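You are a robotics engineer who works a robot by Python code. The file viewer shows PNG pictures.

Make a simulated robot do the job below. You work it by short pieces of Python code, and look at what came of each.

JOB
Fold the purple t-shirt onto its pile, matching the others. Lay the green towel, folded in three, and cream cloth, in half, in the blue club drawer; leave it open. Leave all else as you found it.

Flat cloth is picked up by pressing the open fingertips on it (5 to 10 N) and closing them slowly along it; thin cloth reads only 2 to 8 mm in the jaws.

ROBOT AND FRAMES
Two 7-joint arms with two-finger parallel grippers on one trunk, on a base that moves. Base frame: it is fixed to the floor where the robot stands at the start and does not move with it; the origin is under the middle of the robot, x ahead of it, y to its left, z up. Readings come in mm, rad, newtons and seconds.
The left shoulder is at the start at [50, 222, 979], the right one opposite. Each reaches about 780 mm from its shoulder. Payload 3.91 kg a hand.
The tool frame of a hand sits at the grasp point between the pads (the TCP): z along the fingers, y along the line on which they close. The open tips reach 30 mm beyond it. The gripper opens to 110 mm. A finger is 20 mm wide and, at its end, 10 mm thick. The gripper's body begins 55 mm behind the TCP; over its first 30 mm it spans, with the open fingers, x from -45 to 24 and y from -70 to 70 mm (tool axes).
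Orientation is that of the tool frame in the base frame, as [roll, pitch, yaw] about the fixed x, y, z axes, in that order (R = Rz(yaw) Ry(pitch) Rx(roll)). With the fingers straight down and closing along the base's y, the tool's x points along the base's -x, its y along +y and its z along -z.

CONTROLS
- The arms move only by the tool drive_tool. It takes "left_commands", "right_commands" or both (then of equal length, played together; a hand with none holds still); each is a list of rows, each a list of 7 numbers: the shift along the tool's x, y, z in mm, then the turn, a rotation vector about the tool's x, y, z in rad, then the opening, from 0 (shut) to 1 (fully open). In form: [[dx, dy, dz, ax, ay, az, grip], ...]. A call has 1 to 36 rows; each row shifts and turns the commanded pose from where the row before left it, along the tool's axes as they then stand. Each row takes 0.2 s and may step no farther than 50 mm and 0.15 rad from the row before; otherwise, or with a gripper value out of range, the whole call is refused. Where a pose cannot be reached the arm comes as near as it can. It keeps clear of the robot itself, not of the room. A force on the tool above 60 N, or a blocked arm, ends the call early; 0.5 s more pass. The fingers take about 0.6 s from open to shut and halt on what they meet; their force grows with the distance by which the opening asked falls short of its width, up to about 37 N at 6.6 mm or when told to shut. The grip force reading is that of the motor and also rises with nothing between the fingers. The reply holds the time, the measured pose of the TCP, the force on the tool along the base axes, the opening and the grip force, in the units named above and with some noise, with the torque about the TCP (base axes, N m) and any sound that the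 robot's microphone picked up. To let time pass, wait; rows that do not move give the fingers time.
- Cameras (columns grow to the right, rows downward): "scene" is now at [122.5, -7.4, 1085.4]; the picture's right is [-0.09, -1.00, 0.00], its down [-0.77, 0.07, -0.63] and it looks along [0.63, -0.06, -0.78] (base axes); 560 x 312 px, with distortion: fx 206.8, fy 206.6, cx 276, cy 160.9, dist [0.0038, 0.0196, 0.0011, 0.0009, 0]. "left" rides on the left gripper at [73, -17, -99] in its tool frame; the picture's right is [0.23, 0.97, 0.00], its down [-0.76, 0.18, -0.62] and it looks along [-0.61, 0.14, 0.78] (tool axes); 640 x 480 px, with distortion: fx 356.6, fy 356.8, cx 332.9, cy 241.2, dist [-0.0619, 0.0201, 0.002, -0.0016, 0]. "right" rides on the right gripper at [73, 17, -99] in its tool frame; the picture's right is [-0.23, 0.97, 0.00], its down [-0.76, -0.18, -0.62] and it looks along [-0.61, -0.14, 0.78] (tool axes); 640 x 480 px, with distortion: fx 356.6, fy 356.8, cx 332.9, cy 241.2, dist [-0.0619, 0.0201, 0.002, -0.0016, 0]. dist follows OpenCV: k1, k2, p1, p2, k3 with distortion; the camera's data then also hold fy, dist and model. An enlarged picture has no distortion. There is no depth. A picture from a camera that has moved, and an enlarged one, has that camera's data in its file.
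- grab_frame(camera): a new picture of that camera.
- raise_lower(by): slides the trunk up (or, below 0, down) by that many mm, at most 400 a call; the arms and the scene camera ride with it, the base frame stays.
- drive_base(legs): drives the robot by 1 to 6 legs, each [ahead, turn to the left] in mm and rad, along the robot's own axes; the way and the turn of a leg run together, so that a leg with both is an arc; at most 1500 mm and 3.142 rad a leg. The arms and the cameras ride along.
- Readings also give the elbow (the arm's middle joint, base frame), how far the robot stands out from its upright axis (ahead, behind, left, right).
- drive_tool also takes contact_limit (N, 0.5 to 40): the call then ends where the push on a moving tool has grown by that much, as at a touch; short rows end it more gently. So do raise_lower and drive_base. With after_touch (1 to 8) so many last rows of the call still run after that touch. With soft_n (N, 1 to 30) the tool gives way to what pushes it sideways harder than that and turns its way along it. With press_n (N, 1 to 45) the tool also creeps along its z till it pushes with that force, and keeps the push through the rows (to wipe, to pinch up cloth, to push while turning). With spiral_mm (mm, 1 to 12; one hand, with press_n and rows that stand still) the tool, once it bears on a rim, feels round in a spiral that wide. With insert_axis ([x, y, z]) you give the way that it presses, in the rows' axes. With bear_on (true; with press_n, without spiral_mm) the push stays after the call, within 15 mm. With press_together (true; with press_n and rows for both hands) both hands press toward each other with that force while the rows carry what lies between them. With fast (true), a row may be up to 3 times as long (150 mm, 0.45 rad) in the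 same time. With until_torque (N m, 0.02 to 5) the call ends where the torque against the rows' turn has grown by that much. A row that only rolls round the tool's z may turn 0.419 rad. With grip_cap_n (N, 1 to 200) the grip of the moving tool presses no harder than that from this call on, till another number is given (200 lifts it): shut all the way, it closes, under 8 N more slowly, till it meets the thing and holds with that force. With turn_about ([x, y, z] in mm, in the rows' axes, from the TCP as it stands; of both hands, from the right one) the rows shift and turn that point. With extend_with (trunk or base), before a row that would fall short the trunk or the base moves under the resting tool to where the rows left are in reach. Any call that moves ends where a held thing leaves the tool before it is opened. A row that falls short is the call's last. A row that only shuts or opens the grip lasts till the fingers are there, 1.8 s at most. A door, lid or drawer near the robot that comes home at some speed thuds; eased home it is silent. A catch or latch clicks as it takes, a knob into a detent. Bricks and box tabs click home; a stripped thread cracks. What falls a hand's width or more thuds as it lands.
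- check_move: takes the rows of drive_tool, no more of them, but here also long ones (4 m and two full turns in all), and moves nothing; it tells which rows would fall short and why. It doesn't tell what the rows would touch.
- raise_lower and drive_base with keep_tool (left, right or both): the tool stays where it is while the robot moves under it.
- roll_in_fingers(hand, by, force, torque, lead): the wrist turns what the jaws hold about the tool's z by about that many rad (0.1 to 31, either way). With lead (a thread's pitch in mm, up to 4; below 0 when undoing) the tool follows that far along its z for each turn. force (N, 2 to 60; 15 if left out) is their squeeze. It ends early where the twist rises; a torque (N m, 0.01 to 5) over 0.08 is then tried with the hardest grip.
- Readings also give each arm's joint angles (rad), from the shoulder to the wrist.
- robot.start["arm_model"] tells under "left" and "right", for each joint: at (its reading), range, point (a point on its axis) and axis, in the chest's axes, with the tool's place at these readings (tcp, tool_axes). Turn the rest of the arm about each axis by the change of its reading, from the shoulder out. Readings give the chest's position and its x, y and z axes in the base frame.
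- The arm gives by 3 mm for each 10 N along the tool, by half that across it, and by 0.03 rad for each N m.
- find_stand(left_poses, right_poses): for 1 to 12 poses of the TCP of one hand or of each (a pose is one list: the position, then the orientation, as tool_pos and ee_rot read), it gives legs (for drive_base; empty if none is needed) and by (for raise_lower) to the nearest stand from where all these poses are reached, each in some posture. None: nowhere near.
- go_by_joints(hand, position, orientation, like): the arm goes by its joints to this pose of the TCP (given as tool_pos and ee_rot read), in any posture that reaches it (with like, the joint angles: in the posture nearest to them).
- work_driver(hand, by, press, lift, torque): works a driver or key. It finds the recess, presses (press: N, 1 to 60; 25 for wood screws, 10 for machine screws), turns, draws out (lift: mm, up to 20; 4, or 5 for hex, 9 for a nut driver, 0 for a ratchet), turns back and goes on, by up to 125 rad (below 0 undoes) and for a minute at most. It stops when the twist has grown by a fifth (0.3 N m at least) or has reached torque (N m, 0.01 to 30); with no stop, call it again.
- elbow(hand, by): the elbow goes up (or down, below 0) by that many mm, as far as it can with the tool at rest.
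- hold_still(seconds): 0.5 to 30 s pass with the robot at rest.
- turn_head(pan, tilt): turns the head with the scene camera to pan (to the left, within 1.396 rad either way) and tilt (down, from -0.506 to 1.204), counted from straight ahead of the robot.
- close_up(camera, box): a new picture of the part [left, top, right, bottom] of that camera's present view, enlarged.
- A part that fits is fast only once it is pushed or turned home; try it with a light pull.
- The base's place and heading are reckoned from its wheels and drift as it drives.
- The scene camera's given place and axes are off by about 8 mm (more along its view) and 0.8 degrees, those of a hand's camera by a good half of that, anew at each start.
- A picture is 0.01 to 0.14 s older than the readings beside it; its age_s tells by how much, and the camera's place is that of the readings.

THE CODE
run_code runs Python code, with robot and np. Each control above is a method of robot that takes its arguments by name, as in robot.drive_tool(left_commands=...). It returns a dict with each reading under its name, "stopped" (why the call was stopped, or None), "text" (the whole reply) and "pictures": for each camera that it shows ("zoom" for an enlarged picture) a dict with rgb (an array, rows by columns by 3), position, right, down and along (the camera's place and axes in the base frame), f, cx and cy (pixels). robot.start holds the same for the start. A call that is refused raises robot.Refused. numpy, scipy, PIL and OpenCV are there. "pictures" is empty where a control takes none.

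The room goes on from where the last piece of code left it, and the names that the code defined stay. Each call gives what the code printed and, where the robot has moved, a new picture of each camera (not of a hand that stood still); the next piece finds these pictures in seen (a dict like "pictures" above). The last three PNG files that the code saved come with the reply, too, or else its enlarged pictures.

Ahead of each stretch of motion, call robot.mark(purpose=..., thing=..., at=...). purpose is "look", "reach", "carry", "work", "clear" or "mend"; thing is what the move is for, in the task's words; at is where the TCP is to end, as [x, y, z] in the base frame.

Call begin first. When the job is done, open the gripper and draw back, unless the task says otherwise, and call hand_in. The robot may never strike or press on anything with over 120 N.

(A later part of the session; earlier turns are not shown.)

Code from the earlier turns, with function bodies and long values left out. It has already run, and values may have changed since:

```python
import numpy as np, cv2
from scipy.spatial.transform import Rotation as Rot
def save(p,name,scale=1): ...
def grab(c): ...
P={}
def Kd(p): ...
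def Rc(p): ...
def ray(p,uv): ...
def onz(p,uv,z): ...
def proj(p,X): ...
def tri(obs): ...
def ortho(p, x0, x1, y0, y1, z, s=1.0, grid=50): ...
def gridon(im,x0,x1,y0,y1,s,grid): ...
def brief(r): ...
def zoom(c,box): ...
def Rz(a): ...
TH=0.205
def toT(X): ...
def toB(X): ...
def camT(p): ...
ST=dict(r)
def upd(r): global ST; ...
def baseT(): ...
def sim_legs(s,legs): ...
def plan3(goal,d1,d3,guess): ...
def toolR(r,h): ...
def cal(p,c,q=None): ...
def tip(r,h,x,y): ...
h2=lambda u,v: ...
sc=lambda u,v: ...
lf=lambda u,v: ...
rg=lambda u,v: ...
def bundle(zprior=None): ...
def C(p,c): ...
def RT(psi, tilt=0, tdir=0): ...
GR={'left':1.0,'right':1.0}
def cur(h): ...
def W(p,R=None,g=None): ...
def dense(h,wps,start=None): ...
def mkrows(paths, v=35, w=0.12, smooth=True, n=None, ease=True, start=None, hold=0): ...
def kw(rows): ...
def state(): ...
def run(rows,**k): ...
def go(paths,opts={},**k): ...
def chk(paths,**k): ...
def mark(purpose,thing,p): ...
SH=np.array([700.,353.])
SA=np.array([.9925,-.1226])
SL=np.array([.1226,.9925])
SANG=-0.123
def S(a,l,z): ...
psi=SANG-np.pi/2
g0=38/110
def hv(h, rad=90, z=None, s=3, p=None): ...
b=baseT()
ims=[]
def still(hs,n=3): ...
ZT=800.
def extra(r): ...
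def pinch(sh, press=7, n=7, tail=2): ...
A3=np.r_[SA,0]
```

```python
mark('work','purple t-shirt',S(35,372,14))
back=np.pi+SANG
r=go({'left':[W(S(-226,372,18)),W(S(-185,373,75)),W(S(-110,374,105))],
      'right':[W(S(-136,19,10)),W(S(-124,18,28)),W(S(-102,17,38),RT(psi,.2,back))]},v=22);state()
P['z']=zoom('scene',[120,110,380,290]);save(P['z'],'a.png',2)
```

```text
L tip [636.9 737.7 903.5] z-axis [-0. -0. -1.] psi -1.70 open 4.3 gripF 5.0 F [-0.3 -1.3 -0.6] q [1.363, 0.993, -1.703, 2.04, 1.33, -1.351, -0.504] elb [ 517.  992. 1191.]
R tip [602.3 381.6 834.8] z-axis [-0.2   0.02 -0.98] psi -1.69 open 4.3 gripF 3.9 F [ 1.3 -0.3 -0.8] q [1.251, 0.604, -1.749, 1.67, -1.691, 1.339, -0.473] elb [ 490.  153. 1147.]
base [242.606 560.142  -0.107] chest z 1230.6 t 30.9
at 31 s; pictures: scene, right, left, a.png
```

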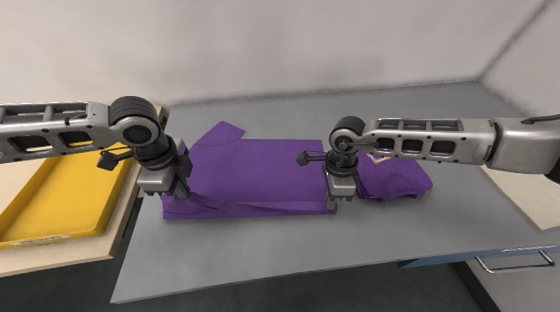

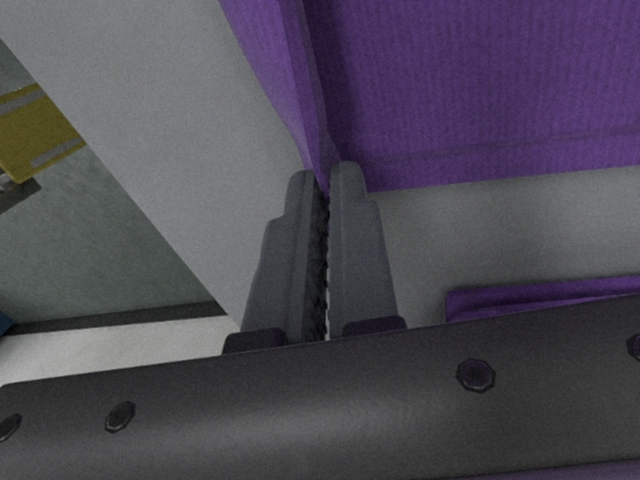

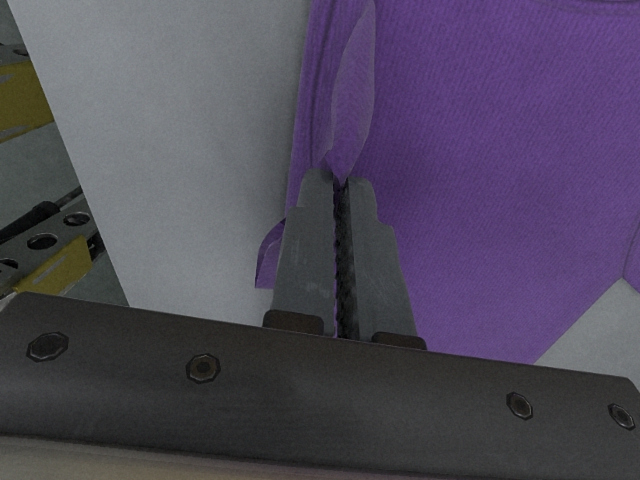

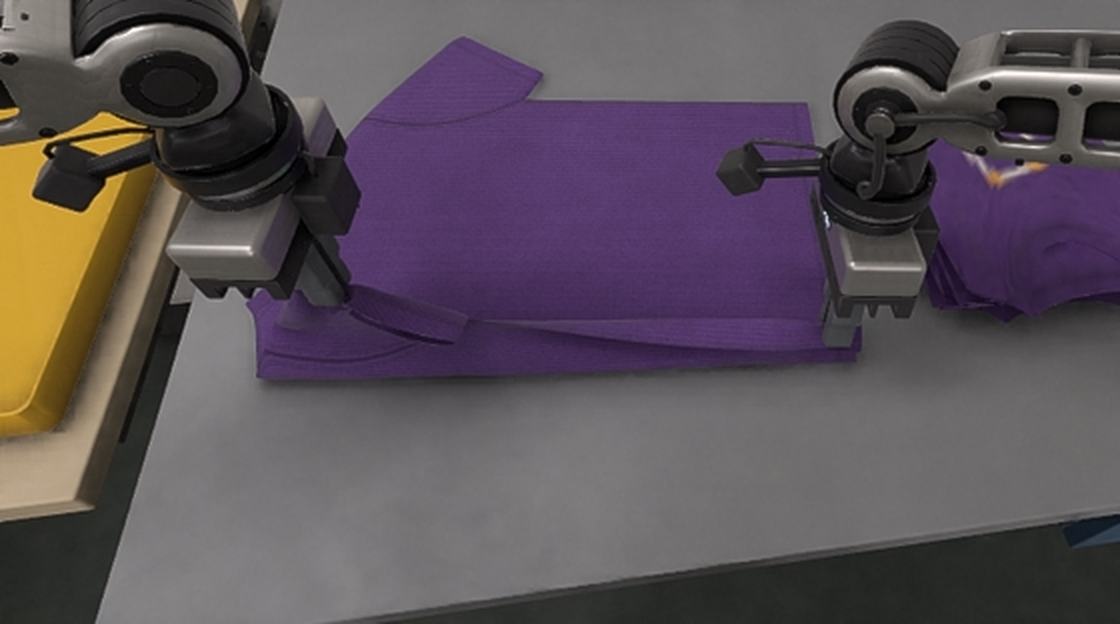

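```python
r=go({'left':[W(S(-50,374,88),RT(psi,.1,back)),W(S(8,373,48),RT(psi,.25,back)),W(S(32,372,18),RT(psi,.35,back))],
      'right':[W(S(-82,17,34),RT(psi,.4,back)),W(S(-66,17,25),RT(psi,.55,back)),W(S(-59,17,18),RT(psi,.65,back))]},v=22);state()
def shirtview(p,c='scene',a0=-330,a1=330,l0=-80,l1=560,z=4,s=1.5,grid=50):
    q=C(p,c);R=Rz(SANG);q=dict(q);q['position']=(q['position']-np.r_[SH,0])@R
    for k in('right','down','along'): q[k]=q[k]@R
    im=ortho(q,a0,a1,l0,l1,ZT+z,s,0)
    im=(255*(im/255.)**.8).astype('u1')
    return gridon(im,a0,a1,l0,l1,s,grid)
P['z']=zoom('scene',[120,110,380,290]);save(P['z'],'a.png',2);save(shirtview(P['z']),'b.png')
```

```text
L tip [777.7 719.  818.1] z-axis [-0.33  0.04 -0.94] psi -1.69 open 4.3 gripF 5.5 F [ 1.1 -1.1  0.7] q [1.222, 0.241, -1.635, 0.508, 1.62, -1.538, -1.309] elb [ 596.  794. 1129.]
R tip [642.7 377.8 817.8] z-axis [-0.6   0.08 -0.8 ] psi -1.69 open 4.3 gripF 3.5 F [ 1.5 -0.3 -1. ] q [1.171, 0.206, -1.691, 0.733, -1.349, 1.7, -1.033] elb [ 531.  261. 1114.]
base [242.606 560.142  -0.107] chest z 1230.6 t 34.5
at 35 s; pictures: scene, right, left, a.png, b.png
```

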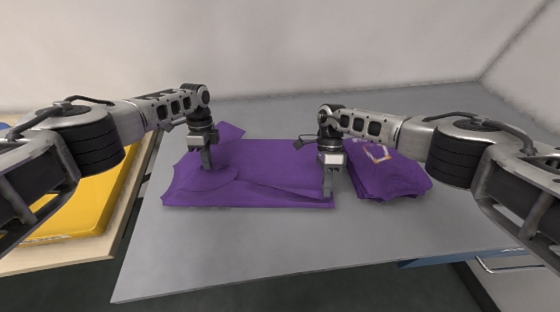

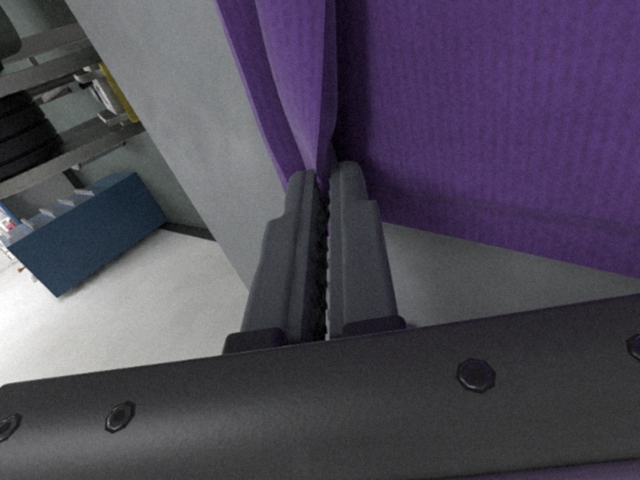

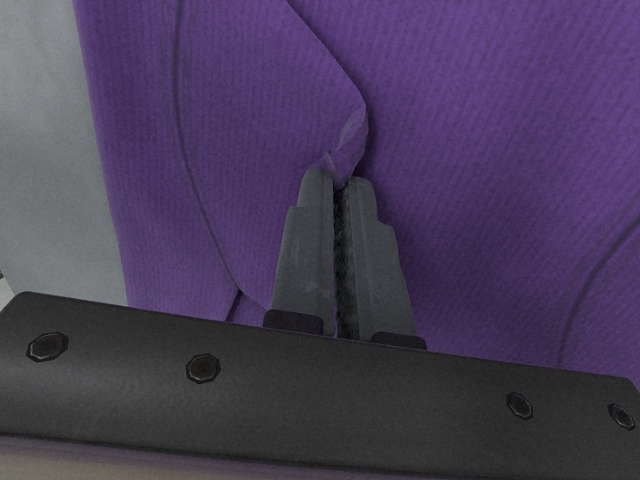

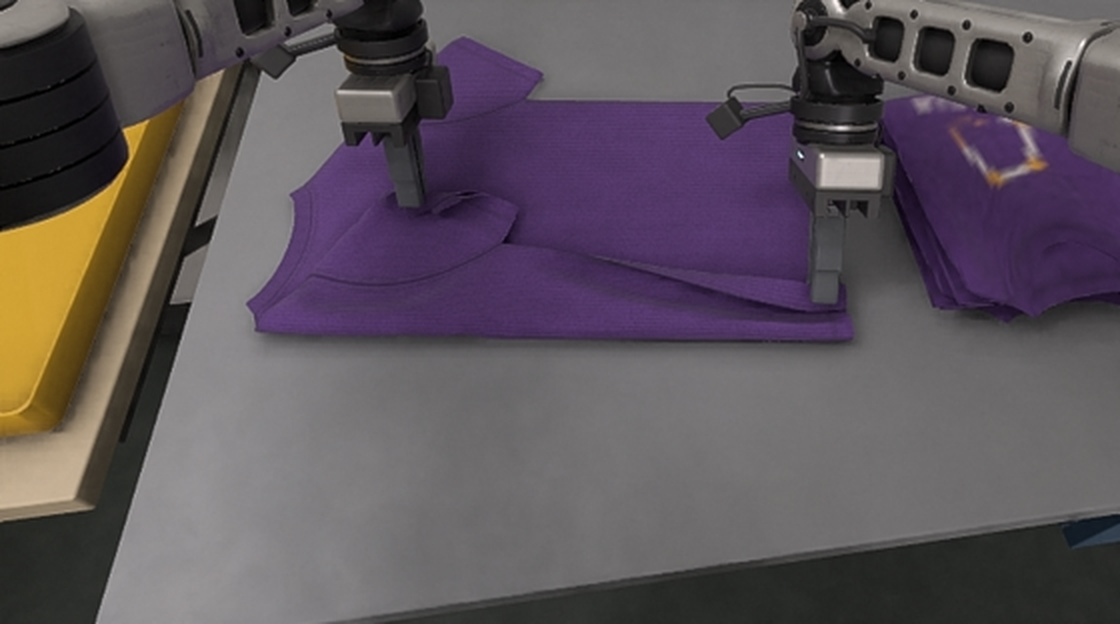

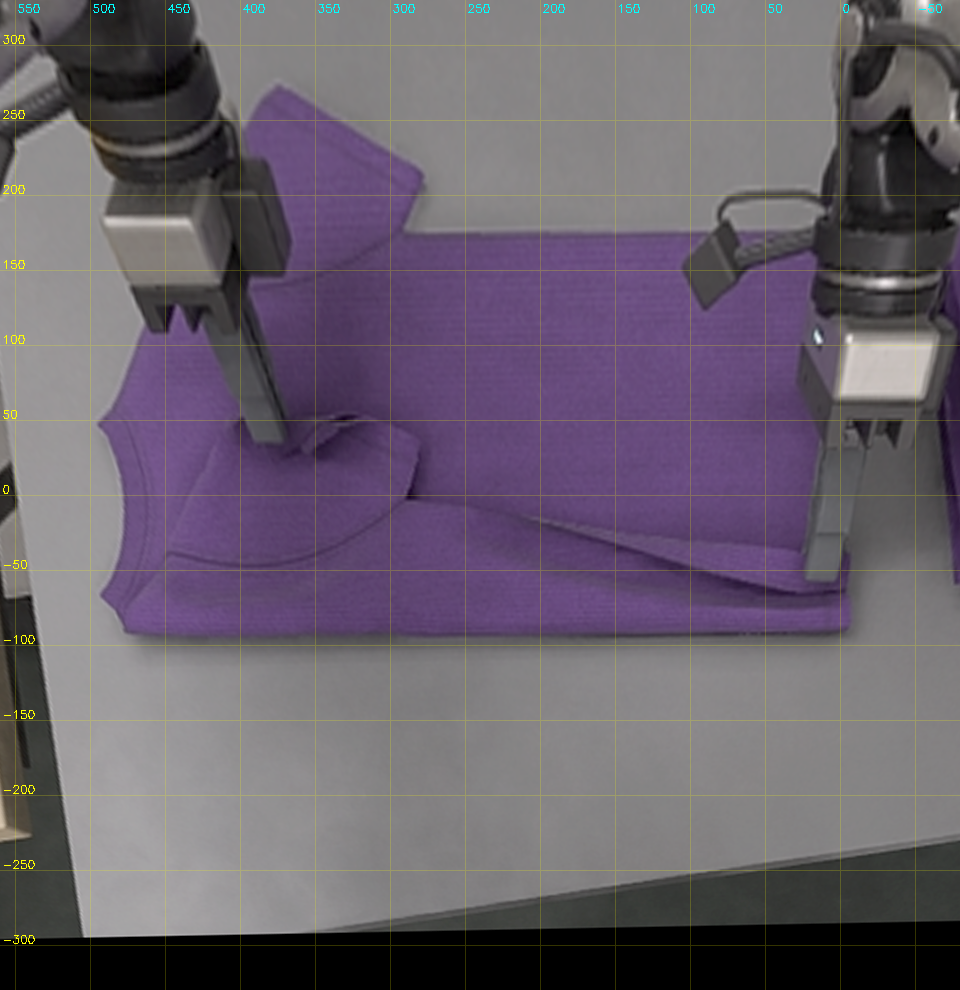

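```python
mark('clear','purple t-shirt',S(60,372,120))
rel={'left':[W(S(32,372,19),None,.17),W(S(52,372,20),RT(psi,.15,back),.2),W(S(78,372,28),RT(psi,0,back),.25),W(S(85,372,120),RT(psi),g0)],
     'right':[W(S(-59,17,20),None,.17),W(S(-35,17,21),RT(psi,.55,back),.2),W(S(-8,17,28),RT(psi,.4,back),.25),W(S(40,19,120),RT(psi),g0)]}
rows=mkrows({h:[rel[h][0]] for h in rel},n=2)
st={h:(rel[h][0][0],cur(h)[1],.17) for h in rel}
rows2=mkrows({h:rel[h][1:] for h in rel},start=st,v=22)
r=run({h:rows[h]+rows2[h] for h in rows});state()
P['z']=zoom('scene',[120,110,380,290]);save(P['z'],'a.png',2)
```

```text
L tip [830.4 712.2 920. ] z-axis [-0.  0. -1.] psi -1.70 open 36.4 gripF 0.0 F [-0.9  0.8  1.1] q [1.443, 0.511, -1.662, 1.058, 1.548, -1.384, -1.031] elb [ 596.  872. 1194.]
R tip [743.5 366.3 920.2] z-axis [-0. -0. -1.] psi -1.69 open 39.2 gripF 0.1 F [ 0.8 -0.7 -0.3] q [1.45, 0.464, -1.684, 1.321, -1.634, 1.386, -0.691] elb [ 525.  187. 1195.]
base [242.606 560.142  -0.107] chest z 1230.3 t 37.5
at 38 s; pictures: scene, right, left, a.png
```

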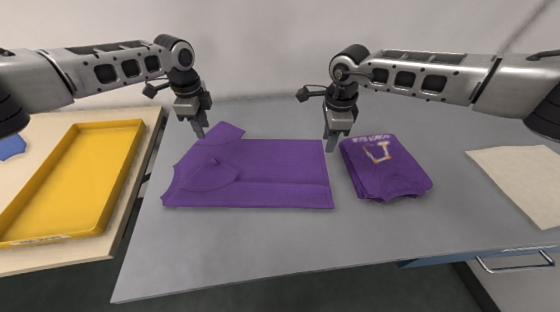

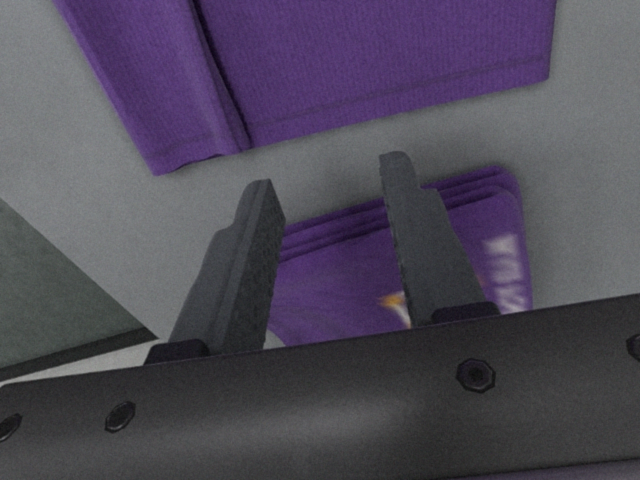

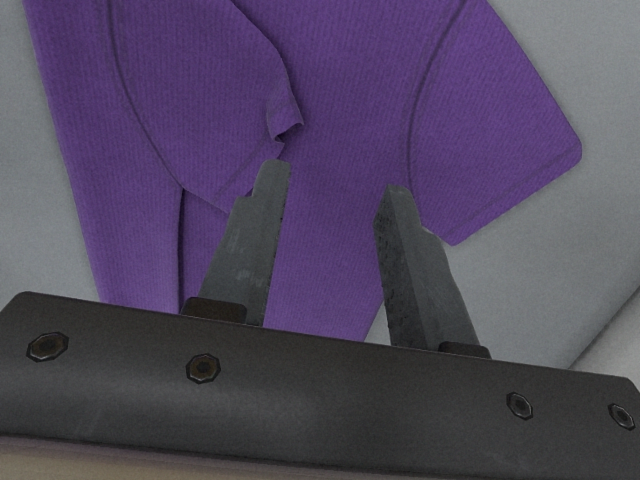

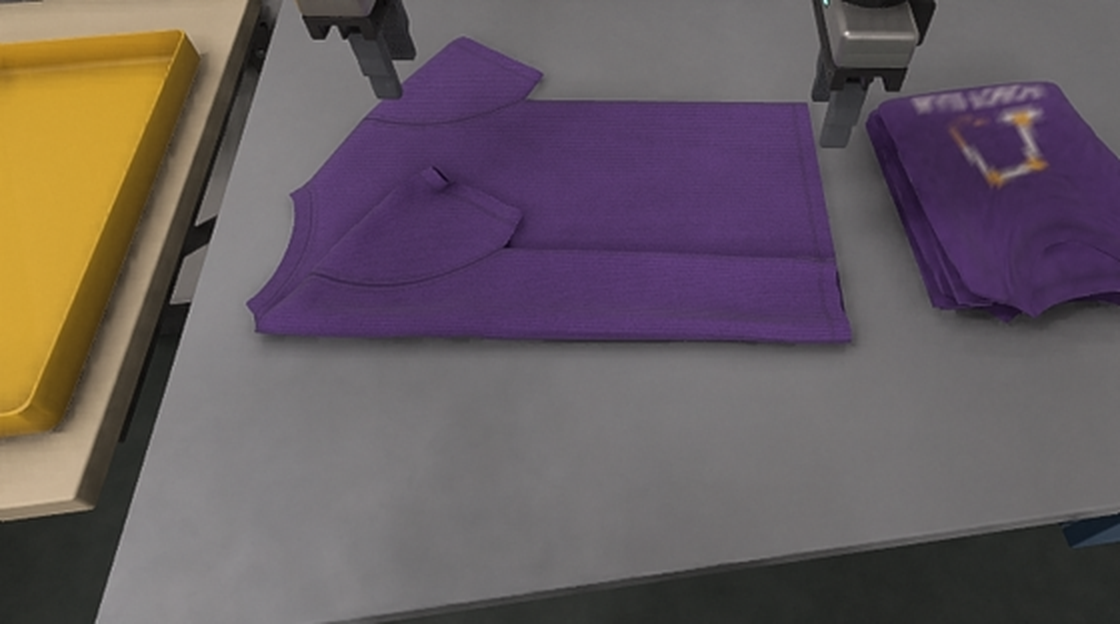

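```python
P['s6']=P['z'];P['l6']=seen['left'];P['r6']=seen['right']
mark('reach','purple t-shirt',S(215,372,35))
r=upd(robot.raise_lower(by=-150,keep_tool='both'));extra(r);state()
r=upd(robot.drive_base(legs=[[48,-0.12]]));extra(r);state()
save(np.hstack([shirtview(P['l6'],'left',0,330,200,500,z=3,s=2),shirtview(P['r6'],'right',0,330,-100,150,z=3,s=2)]),'a.png')
```

```text
L tip [830.3 712.  920.4] z-axis [-0.  0. -1.] psi -1.70 open 36.4 gripF 0.1 F [ 1.8 -0.4  0.1] q [1.689, 0.529, -1.58, 1.093, 1.639, -1.663, -1.021] elb [ 595.  876. 1112.]
R tip [743.2 366.2 920.8] z-axis [-0. -0. -1.] psi -1.69 open 39.2 gripF 0.0 F [ 1.  -1.2 -0.2] q [1.717, 0.48, -1.6, 1.349, -1.452, 1.639, -0.689] elb [ 522.  184. 1120.]
base [242.606 560.142  -0.107] chest z 1080.6 t 40.4
L tip [891.9 633.4 919.7] z-axis [ 0. -0. -1.] psi -1.82 open 36.4 gripF 0.1 F [2.2 2.7 0.1] q [1.689, 0.525, -1.58, 1.087, 1.639, -1.663, -1.023] elb [ 677.  824. 1112.]
R tip [763.7 300.6 919.5] z-axis [-0. -0. -1.] psi -1.81 open 39.2 gripF 0.1 F [ 1.4 -1.3 -0.4] q [1.716, 0.482, -1.6, 1.353, -1.452, 1.637, -0.688] elb [ 522.  145. 1119.]
base [287.766 548.914  -0.225] chest z 1080.5 t 41.6
at 42 s; pictures: scene, right, left, a.png
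```

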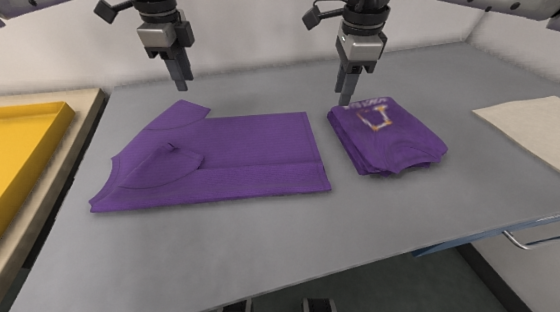

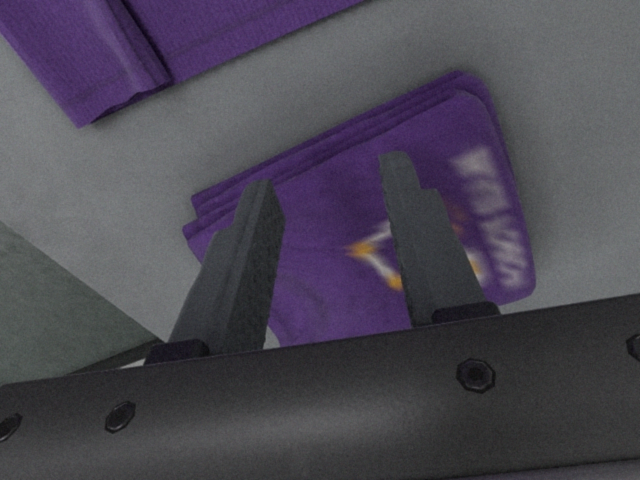

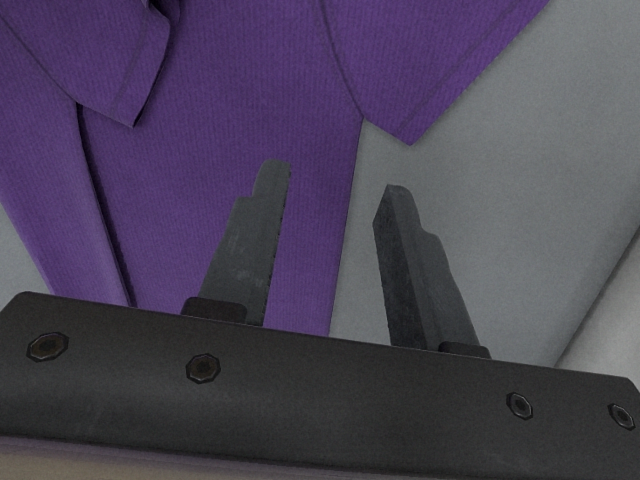

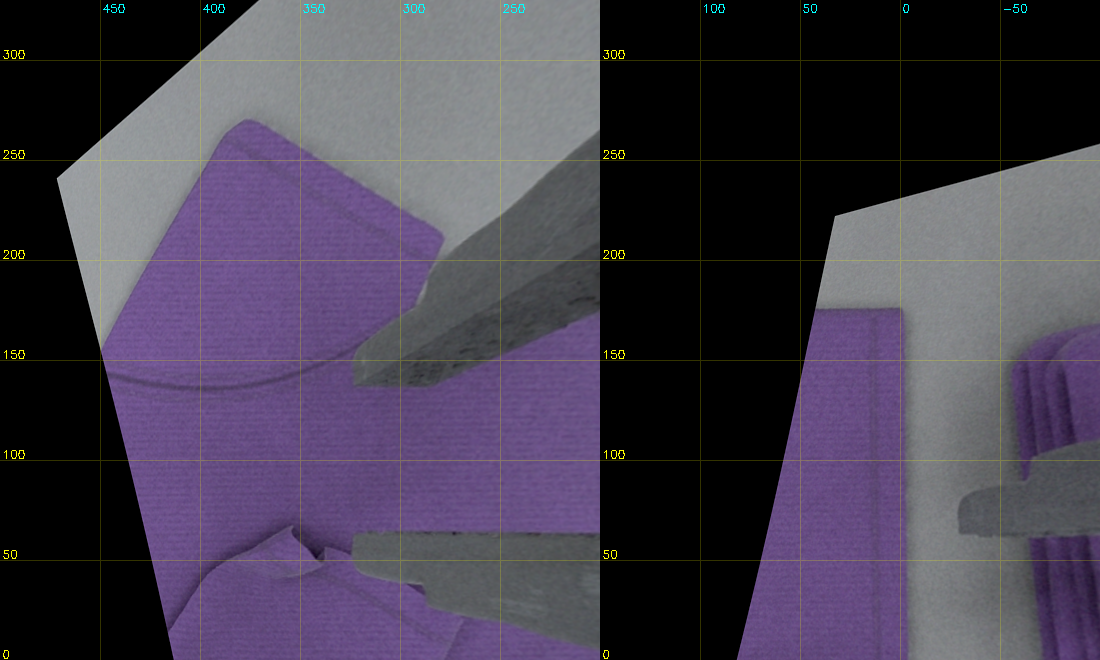

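```python
for a in(215,222,228,235):
    print(a,end=' ')
    chk({'left':[W(S(a,375,35),RT(psi),g0),W(S(a,375,0))],'right':[W(S(148,19,35),RT(psi),g0),W(S(148,19,0))]})
save(shirtview(grab('scene')),'a.png')
```

```text
215 7 rows; 7 checked: every row is in reach
222 7 rows; 7 checked: every row is in reach
228 7 rows; 7 checked: left hand would fall short: row 6 (row 6: the arm is stretched; short by 10.0 mm and 0.0 rad; the last pose is in reach with the trunk moved by -50.0 mm; with extend_with the robot looks for a place from which the rows are in reach)
235 7 rows; 7 checked: left hand would fall short: row 5 (row 5: joint 4 at its end (1 is at the shoulder); short by 27.0 mm and 0.035 rad; no clear posture reaches the last pose from here; it does with the base 100.0 mm ahead and 0.0 to the left; it does with the tool turned by [0.401, -0.332, 0.0] rad about the base axes; with extend_with the robot looks for a place from which the rows are in reach)
at 42 s; pictures: scene, a.png
```

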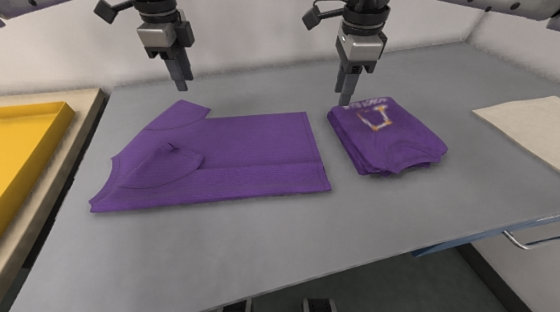

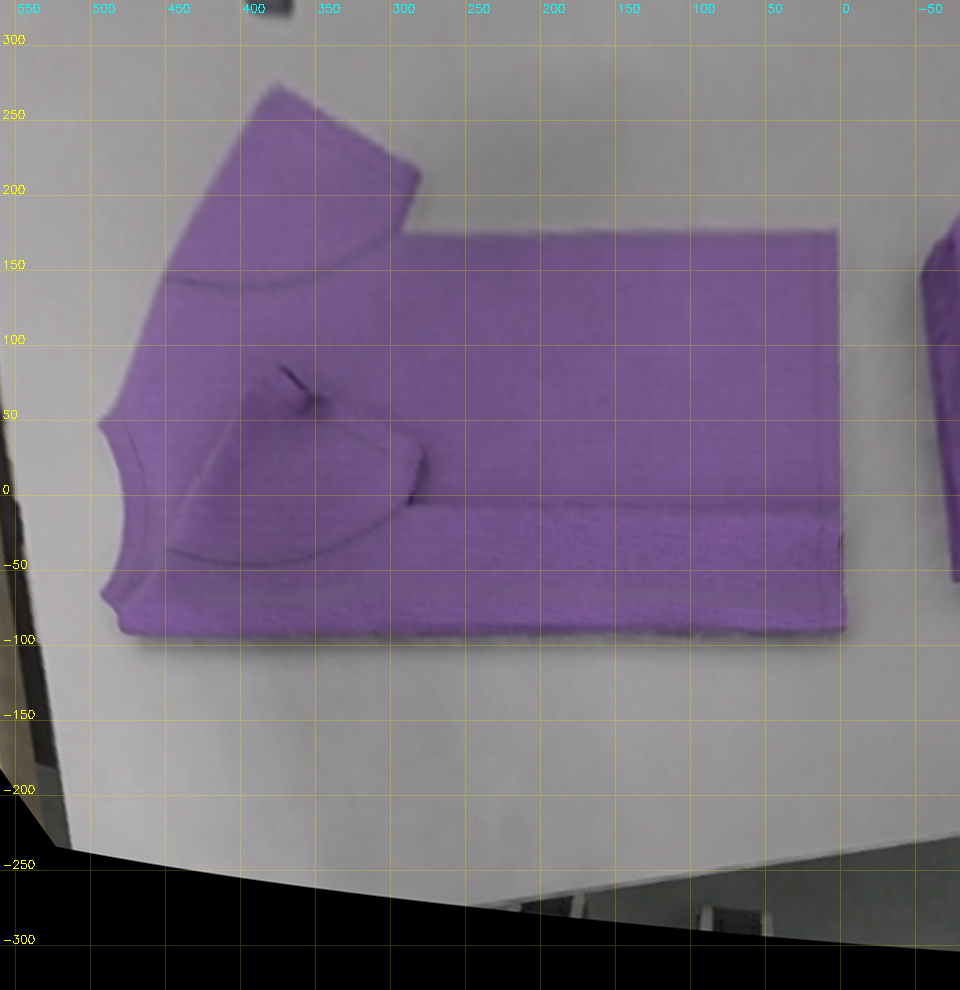

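```python
mark('reach','purple t-shirt',S(213,372,2))
go({'left':[W(S(210,368,40),RT(psi),g0),W(S(213,372,9))],'right':[W(S(146,17,45),RT(psi),g0),W(S(148,19,9))]},v=25)
r=run(still(['left','right'],3),press_n=7);state()
save(np.hstack([hv('left'),hv('right')]),'a.png')
```

```text
> left_mean force: [0.08, -0.64, 2.26]
   > right_mean force: [1.52, -0.16, 1.52]
L tip [956.8 695.8 802.5] z-axis [-0. -0. -1.] psi -1.69 open 36.4 gripF 0.0 F [-0.3 -0.5  5.2] q [1.466, 0.389, -1.564, 0.538, 1.552, -1.47, -1.312] elb [ 684.  784. 1051.]
R tip [849.  354.1 802.7] z-axis [ 0.01 -0.   -1.  ] psi -1.70 open 36.0 gripF 0.0 F [ 2.1 -0.   2.9] q [1.496, 0.045, -1.665, 0.677, -1.548, 1.449, -1.044] elb [ 577.  261. 1056.]
base [288.06  548.853  -0.225] chest z 1080.6 t 45.1
at 45 s; pictures: scene, right, left, a.png
```

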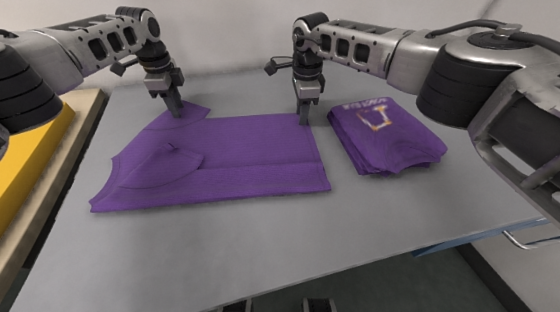

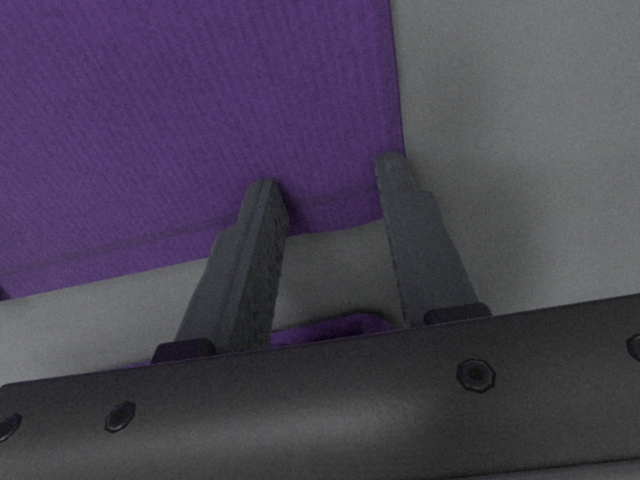

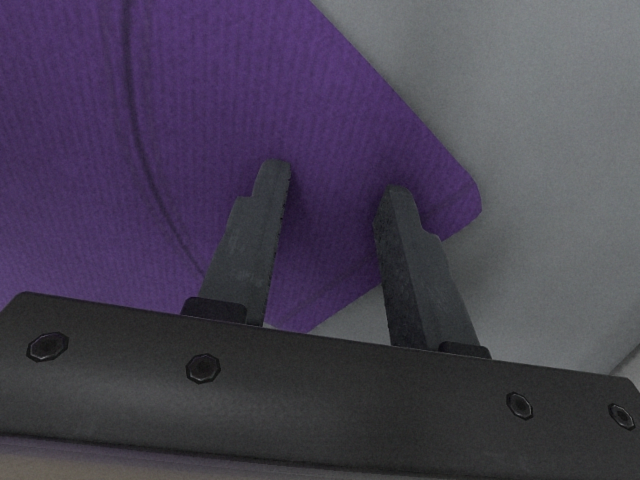

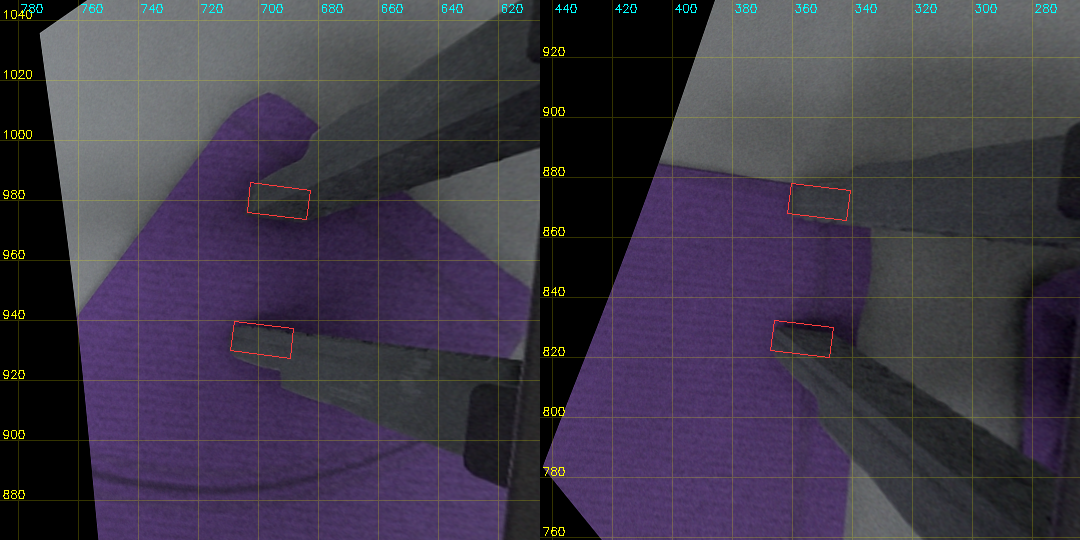

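```python
def pinch(sh,press=7,n=7,pre=3,tail=2):
    rows={}
    for h,d in sh.items():
        p,R,g=cur(h);d=R.T@np.array(d,float)/n
        rows[h]=[[0,0,0,0,0,0,g]]*pre+[[float(d[0]),float(d[1]),float(d[2]),0,0,0,float(max(0,g*(1-(i+1)/n)))] for i in range(n)]+[[0,0,0,0,0,0,0.]]*tail
    return run(rows,press_n=press)
r=pinch({'left':-A3*16,'right':-A3*16});state()
if ST['left_opening']>2 and ST['right_opening']>2:
    mark('work','purple t-shirt',S(5,372,20))
    fw=SANG
    r=go({'left':[W(S(193,372,18)),W(S(160,373,58)),W(S(110,374,80),RT(psi,.1,fw)),W(S(60,374,68),RT(psi,.3,fw)),W(S(22,373,40),RT(psi,.5,fw)),W(S(5,372,22),RT(psi,.6,fw))],
      'right':[W(S(131,19,10)),W(S(122,18,24)),W(S(104,17,33),RT(psi,.2,fw)),W(S(90,17,30),RT(psi,.4,fw)),W(S(79,17,24),RT(psi,.55,fw)),W(S(73,17,18),RT(psi,.65,fw))]},v=22);state()
P['z']=zoom('scene',[70,70,380,243]);save(P['z'],'a.png',2);save(shirtview(P['z'],a0=-200,a1=250),'b.png')
```

```text
> left_mean force: [3.06, 0.57, 6.82]
   > right_mean force: [2.68, 0.17, 6.56]
L tip [942.3 697.2 802.5] z-axis [ 0. -0. -1.] psi -1.69 open 4.3 gripF 7.9 F [ 3.1 -0.1  7. ] q [1.463, 0.49, -1.562, 0.742, 1.538, -1.468, -1.21] elb [ 680.  814. 1051.]
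R tip [834.3 355.7 802.3] z-axis [ 0.  0. -1.] psi -1.70 open 5.0 gripF 8.9 F [ 2.7 -0.3  6.8] q [1.499, 0.122, -1.667, 0.836, -1.553, 1.442, -0.958] elb [ 573.  239. 1057.]
base [288.06  548.853  -0.225] chest z 1080.6 t 47.7
L tip [749.2 721.7 818.7] z-axis [ 0.55 -0.07 -0.83] psi -1.69 open 4.3 gripF 7.3 F [-0.1  1.6  0.7] q [1.332, 1.3, -1.658, 2.389, 0.705, -1.239, -0.197] elb [ 546. 1008. 1055.]
R tip [773.7 360.8 814.8] z-axis [ 0.6  -0.07 -0.8 ] psi -1.69 open 4.7 gripF 8.8 F [-0.9  0.3  0.7] q [1.527, 0.543, -1.824, 1.913, -2.368, 1.199, -0.082] elb [ 513.  129. 1063.]
base [288.06  548.853  -0.225] chest z 1080.0 t 51.0
at 51 s; pictures: scene, right, left, a.png, b.png
```

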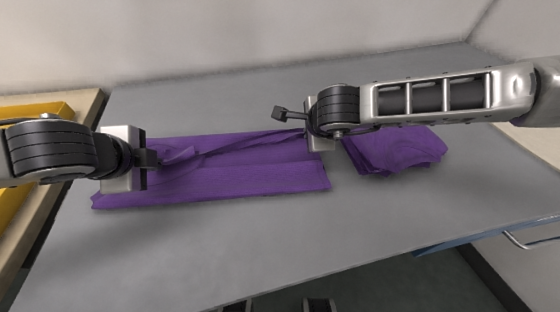

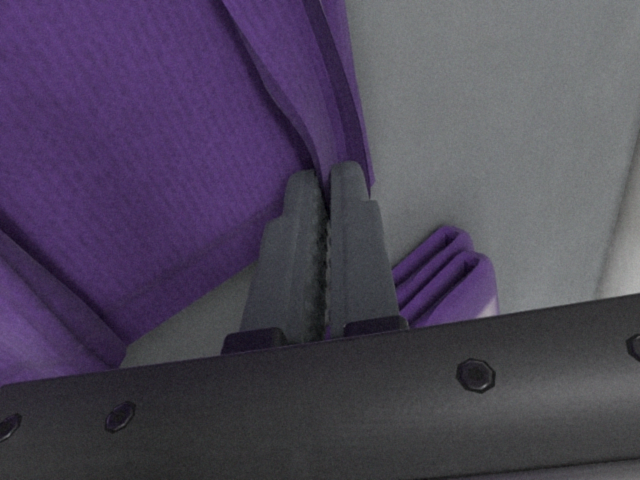

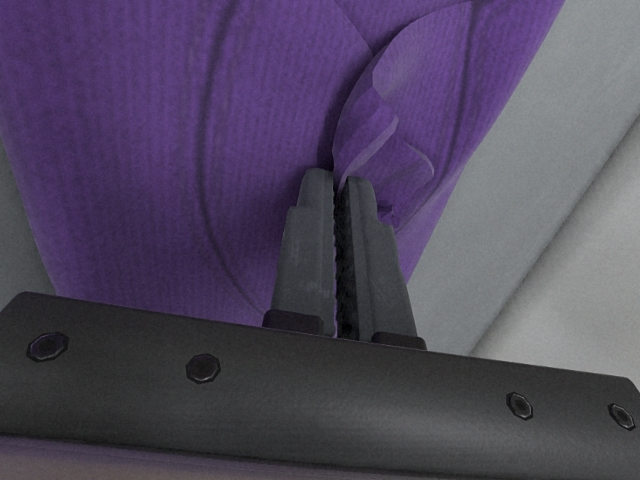

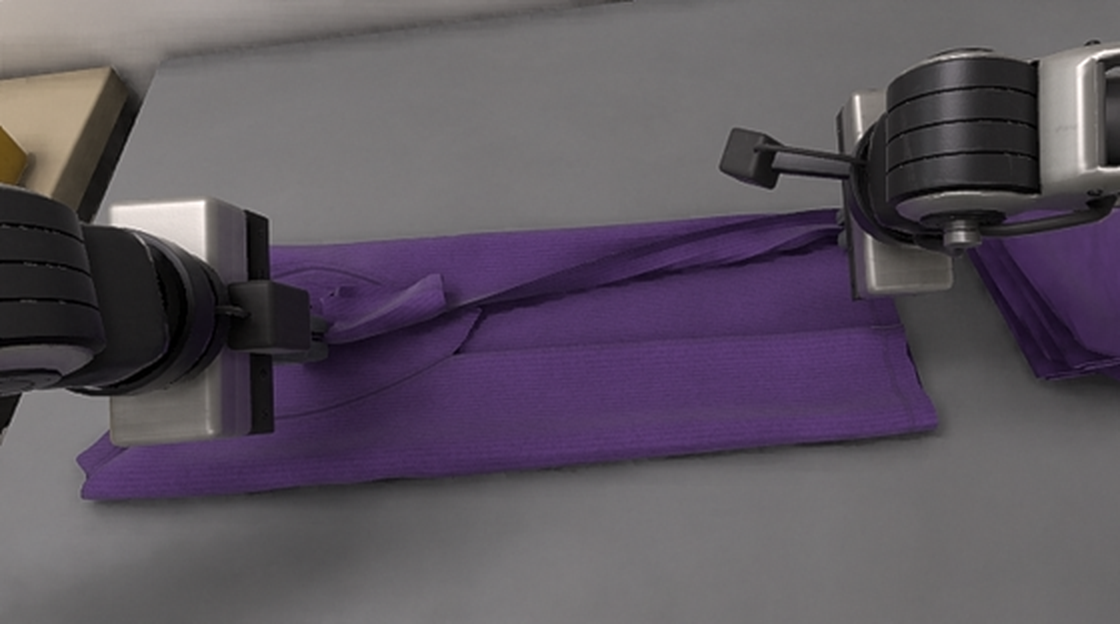

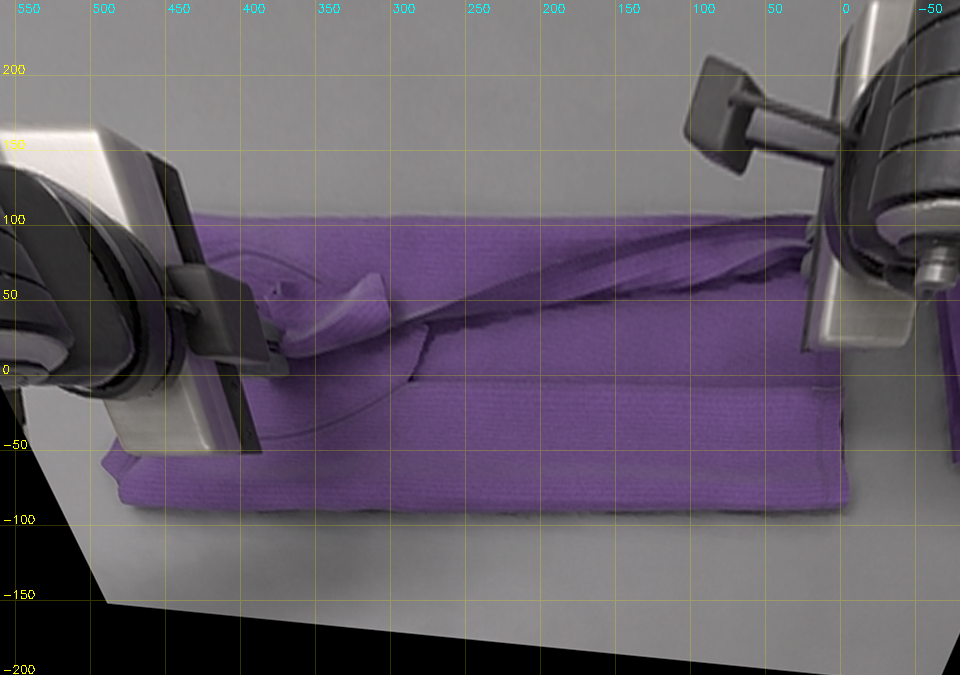

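```python
def cat(*rs): return {h:sum((r[h] for r in rs),[]) for h in rs[0]}
def chain(parts):
    # parts: list of (paths,kwargs); played in one go
    st=None;out=[]
    for paths,k in parts:
        out.append(mkrows(paths,start=st,**k))
        st={h:dense(h,paths[h],st and st[h])[-1] for h in paths}
    return cat(*out)
mark('clear','purple t-shirt',S(-60,380,130))
rows=chain([({'left':[W(S(1,372,22))],'right':[W(S(69,17,19))]},dict(n=1)),
({'left':[W(S(1,372,22),None,.17)],'right':[W(S(69,17,19),None,.17)]},dict(n=2)),
({'left':[W(S(-28,372,22),RT(psi,.35,fw),.2),W(S(-62,372,30),RT(psi,.1,fw),.25),W(S(-60,385,130),RT(psi),g0)],
  'right':[W(S(44,17,19),RT(psi,.55,fw),.2),W(S(12,17,25),RT(psi,.4,fw),.25),W(S(-10,30,130),RT(psi),g0)]},dict(v=22))])
r=run(rows);state()
P['z']=zoom('scene',[70,70,380,243]);save(P['z'],'a.png',2);save(shirtview(P['z'],a0=-200,a1=250),'b.png')
```

```text
L tip [686.9 742.5 929.7] z-axis [ 0.01  0.   -1.  ] psi -1.70 open 37.4 gripF 0.0 F [ 0.  -2.5  1. ] q [1.689, 1.241, -1.44, 2.183, 1.737, -1.744, -0.51] elb [ 562.  998. 1096.]
R tip [693.6 384.5 930. ] z-axis [ 0. -0. -1.] psi -1.69 open 37.4 gripF 0.1 F [-0.1 -0.9 -1.1] q [1.766, 0.456, -1.59, 1.698, -1.389, 1.616, -0.433] elb [ 525.  151. 1134.]
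base [288.06  548.853  -0.225] chest z 1080.2 t 54.7
at 55 s; pictures: scene, right, left, a.png, b.png
```

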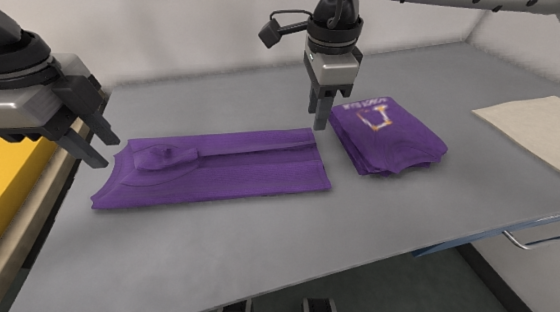

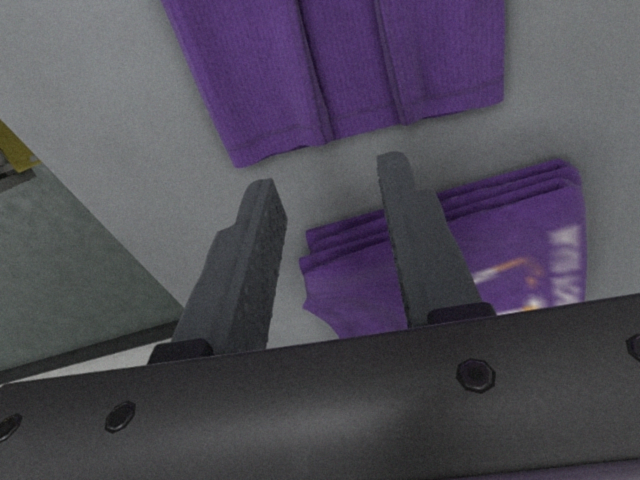

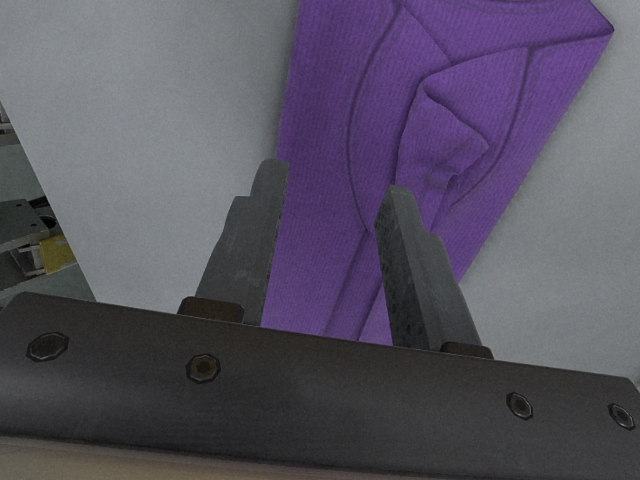

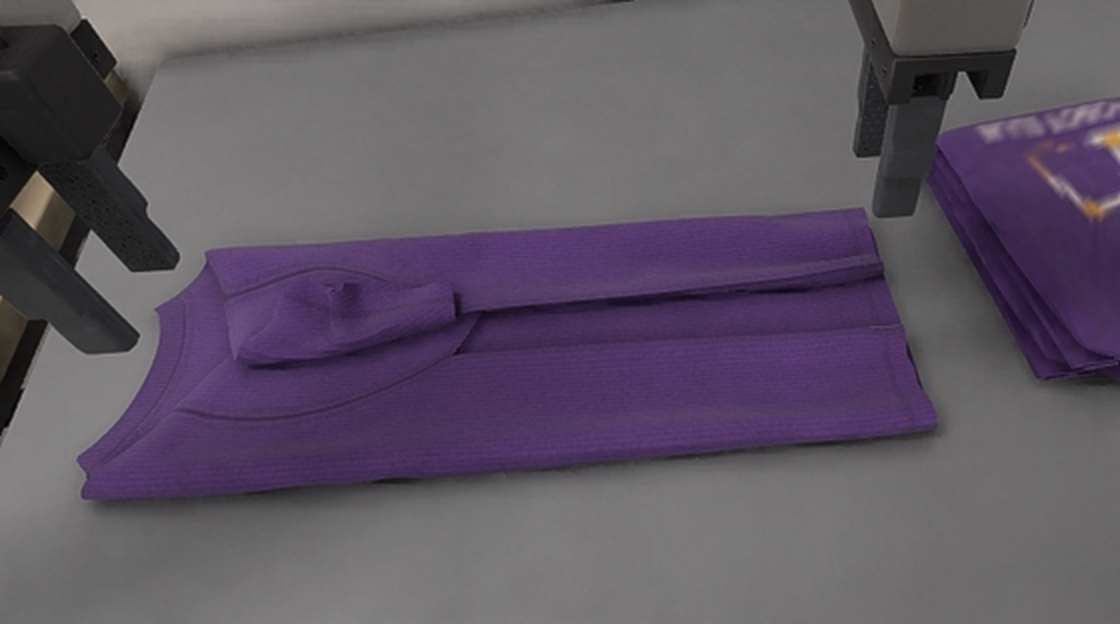

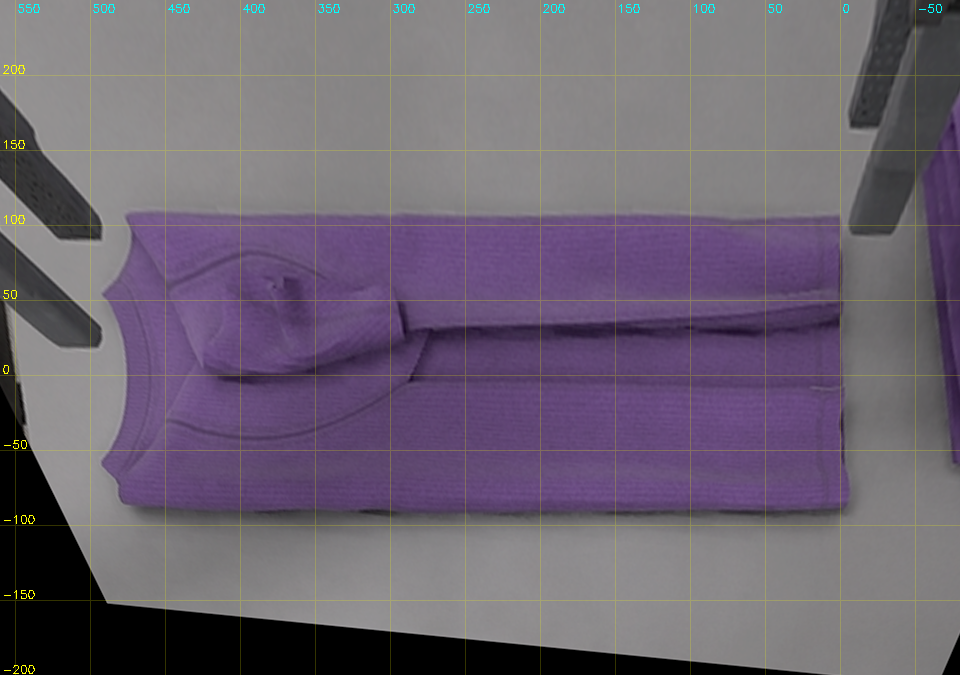

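```python
P['s7']=P['z'];P['l7']=seen['left'];P['r7']=seen['right']
def robT(x,y,z):
    b=baseT();return np.r_[b[:2]+Rz(b[2])[:2,:2]@[x,y],z]
def rawchk(h,poses):
    p0,Rp,g=cur(h);p0=p0-30*Rp[:,2];rows=[]
    for p,R in poses:
        q=p-30*R[:,2];rows.append([float(x) for x in(*(Rp.T@(q-p0)),*Rot.from_matrix(Rp.T@R).as_rotvec(),0.0)]);p0,Rp=q,R
    return robot.check_move(**{h+'_commands':rows})['text']
hd=baseT()[2]
for ang in(0,-0.5,-1.0):
    for z in(790,700):
        R=RT(hd+ang-np.pi/2,0.9,hd+ang+np.pi)
        rs=list(range(260,40,-10))
        poses=[(robT(300*np.cos(ang),300*np.sin(ang),z+60),RT(hd+ang-np.pi/2,0.4,hd+ang+np.pi))]+[(robT(r*np.cos(ang),r*np.sin(ang),z),R) for r in rs]
        print(ang,z,rawchk('right',poses)[:260])
print(list(enumerate(rs,2)))
```

```text
0 790 right hand would fall short: row 17, 18, 19, 20, 21, 22, 23 (row 17: the arm would meet the robot's body; short by 10.0 mm and 0.0 rad; no clear posture reaches the last pose from here; it does with the base -100.0 mm ahead and 0.0 to the left; with extend_wit
0 700 right hand would fall short: row 15, 16, 17, 18, 19, 20, 21, 22, 23 (row 15: the arm would meet the robot's body; short by 11.0 mm and 0.0 rad; no clear posture reaches the last pose from here; it does with the base -100.0 mm ahead and 0.0 to the left; with ex
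-0.5 790 right hand would fall short: row 15, 16, 17, 18, 19, 20, 21, 22, 23 (row 15: the arm would meet the robot's body; short by 9.0 mm and 0.0 rad; no clear posture reaches the last pose from here; it does with the base -100.0 mm ahead and 0.0 to the left; with ext
-0.5 700 right hand would fall short: row 12, 13, 14, 15, 16, 17, 18, 19, 20, 21, 22, 23 (row 12: the arm would meet the robot's body; short by 9.0 mm and 0.0 rad; no clear posture reaches the last pose from here; it does with the base -100.0 mm ahead and 0.0 to the le
-1.0 790 right hand would fall short: row 1, 2, 8, 9, 10, 11, 12, 13, 14, 15, 16, 17, 18, 19, 20, 21, 22, 23 (row 1: joint 4 at its end (1 is at the shoulder); short by 73.0 mm and 0.244 rad; no clear posture reaches the last pose from here; it does with the base -100.
-1.0 700 right hand would fall short: row 7, 8, 9, 10, 11, 12, 13, 14, 15, 16, 17, 18, 19, 20, 21, 22, 23 (row 7: the arm would meet the robot's body; short by 7.0 mm and 0.0 rad; no clear posture reaches the last pose from here; it does with the base -200.0 mm ahead a
[(2, 260), (3, 250), (4, 240), (5, 230), (6, 220), (7, 210), (8, 200), (9, 190), (10, 180), (11, 170), (12, 160), (13, 150), (14, 140), (15, 130), (16, 120), (17, 110), (18, 100), (19, 90), (20, 80), (21, 70), (22, 60), (23, 50)]
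at 55 s; pictures: scene
```

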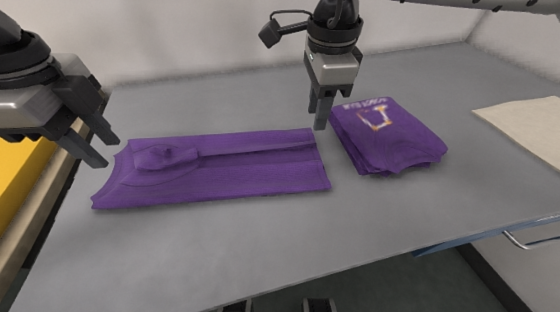

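```python
RL=RT(SANG,.35,SANG);RR=RT(SANG-np.pi,.12,SANG)
g1=40/110
b=baseT();leg=[-12,0.46-b[2]]
b2=sim_legs(b,[leg])[-1];print(b2)
def pre(p,R,b,b2):
    Rd=Rz(b[2]-b2[2]);return np.r_[b[:2],0]+Rd@(p-np.r_[b2[:2],0]),Rd@R
pr,Rr=pre(S(70,400,120),RR,b,b2);print(pr)
paths={'left':[W(S(-72,445,110),RL,g1)],'right':[W(pr,Rr,g1)]}
chk(paths)
def poseB(p,R):
    Rb=Rz(TH)@R;return [float(x) for x in(*toB(p-30*R[:,2]),*Rot.from_matrix(Rb).as_euler('xyz'))]
print(robot.find_stand(left_poses=[poseB(S(-72,445,2),RL)],right_poses=[poseB(S(82,437,2),RR)])['text'][:500])
```

```text
[276.374 547.473   0.46 ]
[830.608 356.049 920.   ]
21 rows; 21 checked: every row is in reach
legs: [[0.0, -1.374], [-382.4, 0.0], [0.0, 1.635]]
by: 0.0
at 55 s; pictures: scene
```

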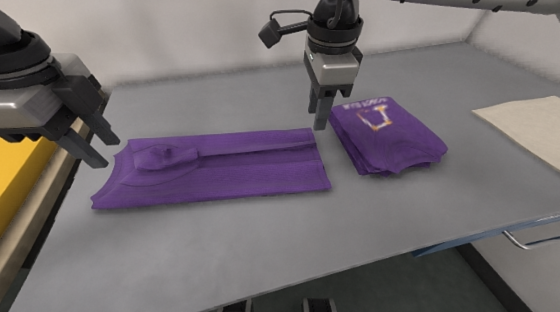

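```python
mark('reach','purple t-shirt',S(-72,445,110))
r=go(paths)
r=upd(robot.drive_base(legs=[[-12,float(0.47-b[2])]],keep_tool='left'));extra(r);state()
chk({'left':[W(S(-72,445,30),RL),W(S(-72,445,2))],'right':[W(S(82,437,40),RR),W(S(82,437,2))]})
```

```text
L tip [685.2 801.5 909.4] z-axis [ 0.34 -0.05 -0.94] psi -0.13 open 40.3 gripF 0.1 F [-2.2  0.4 -2.1] q [1.604, 0.536, -1.496, 1.82, 1.4, -1.388, 0.71] elb [ 403. 1010. 1092.]
R tip [819.7 743.  919.4] z-axis [ 0.12 -0.01 -0.99] psi 3.02 open 40.3 gripF 0.0 F [ 0.5  1.8 -1.7] q [1.768, 0.164, -1.738, 1.012, -1.45, 1.543, 1.407] elb [ 695.  475. 1136.]
base [277.009 550.231   0.457] chest z 1081.3 t 65.7
6 rows; 6 checked: every row is in reach
at 66 s; pictures: scene, right, left
```

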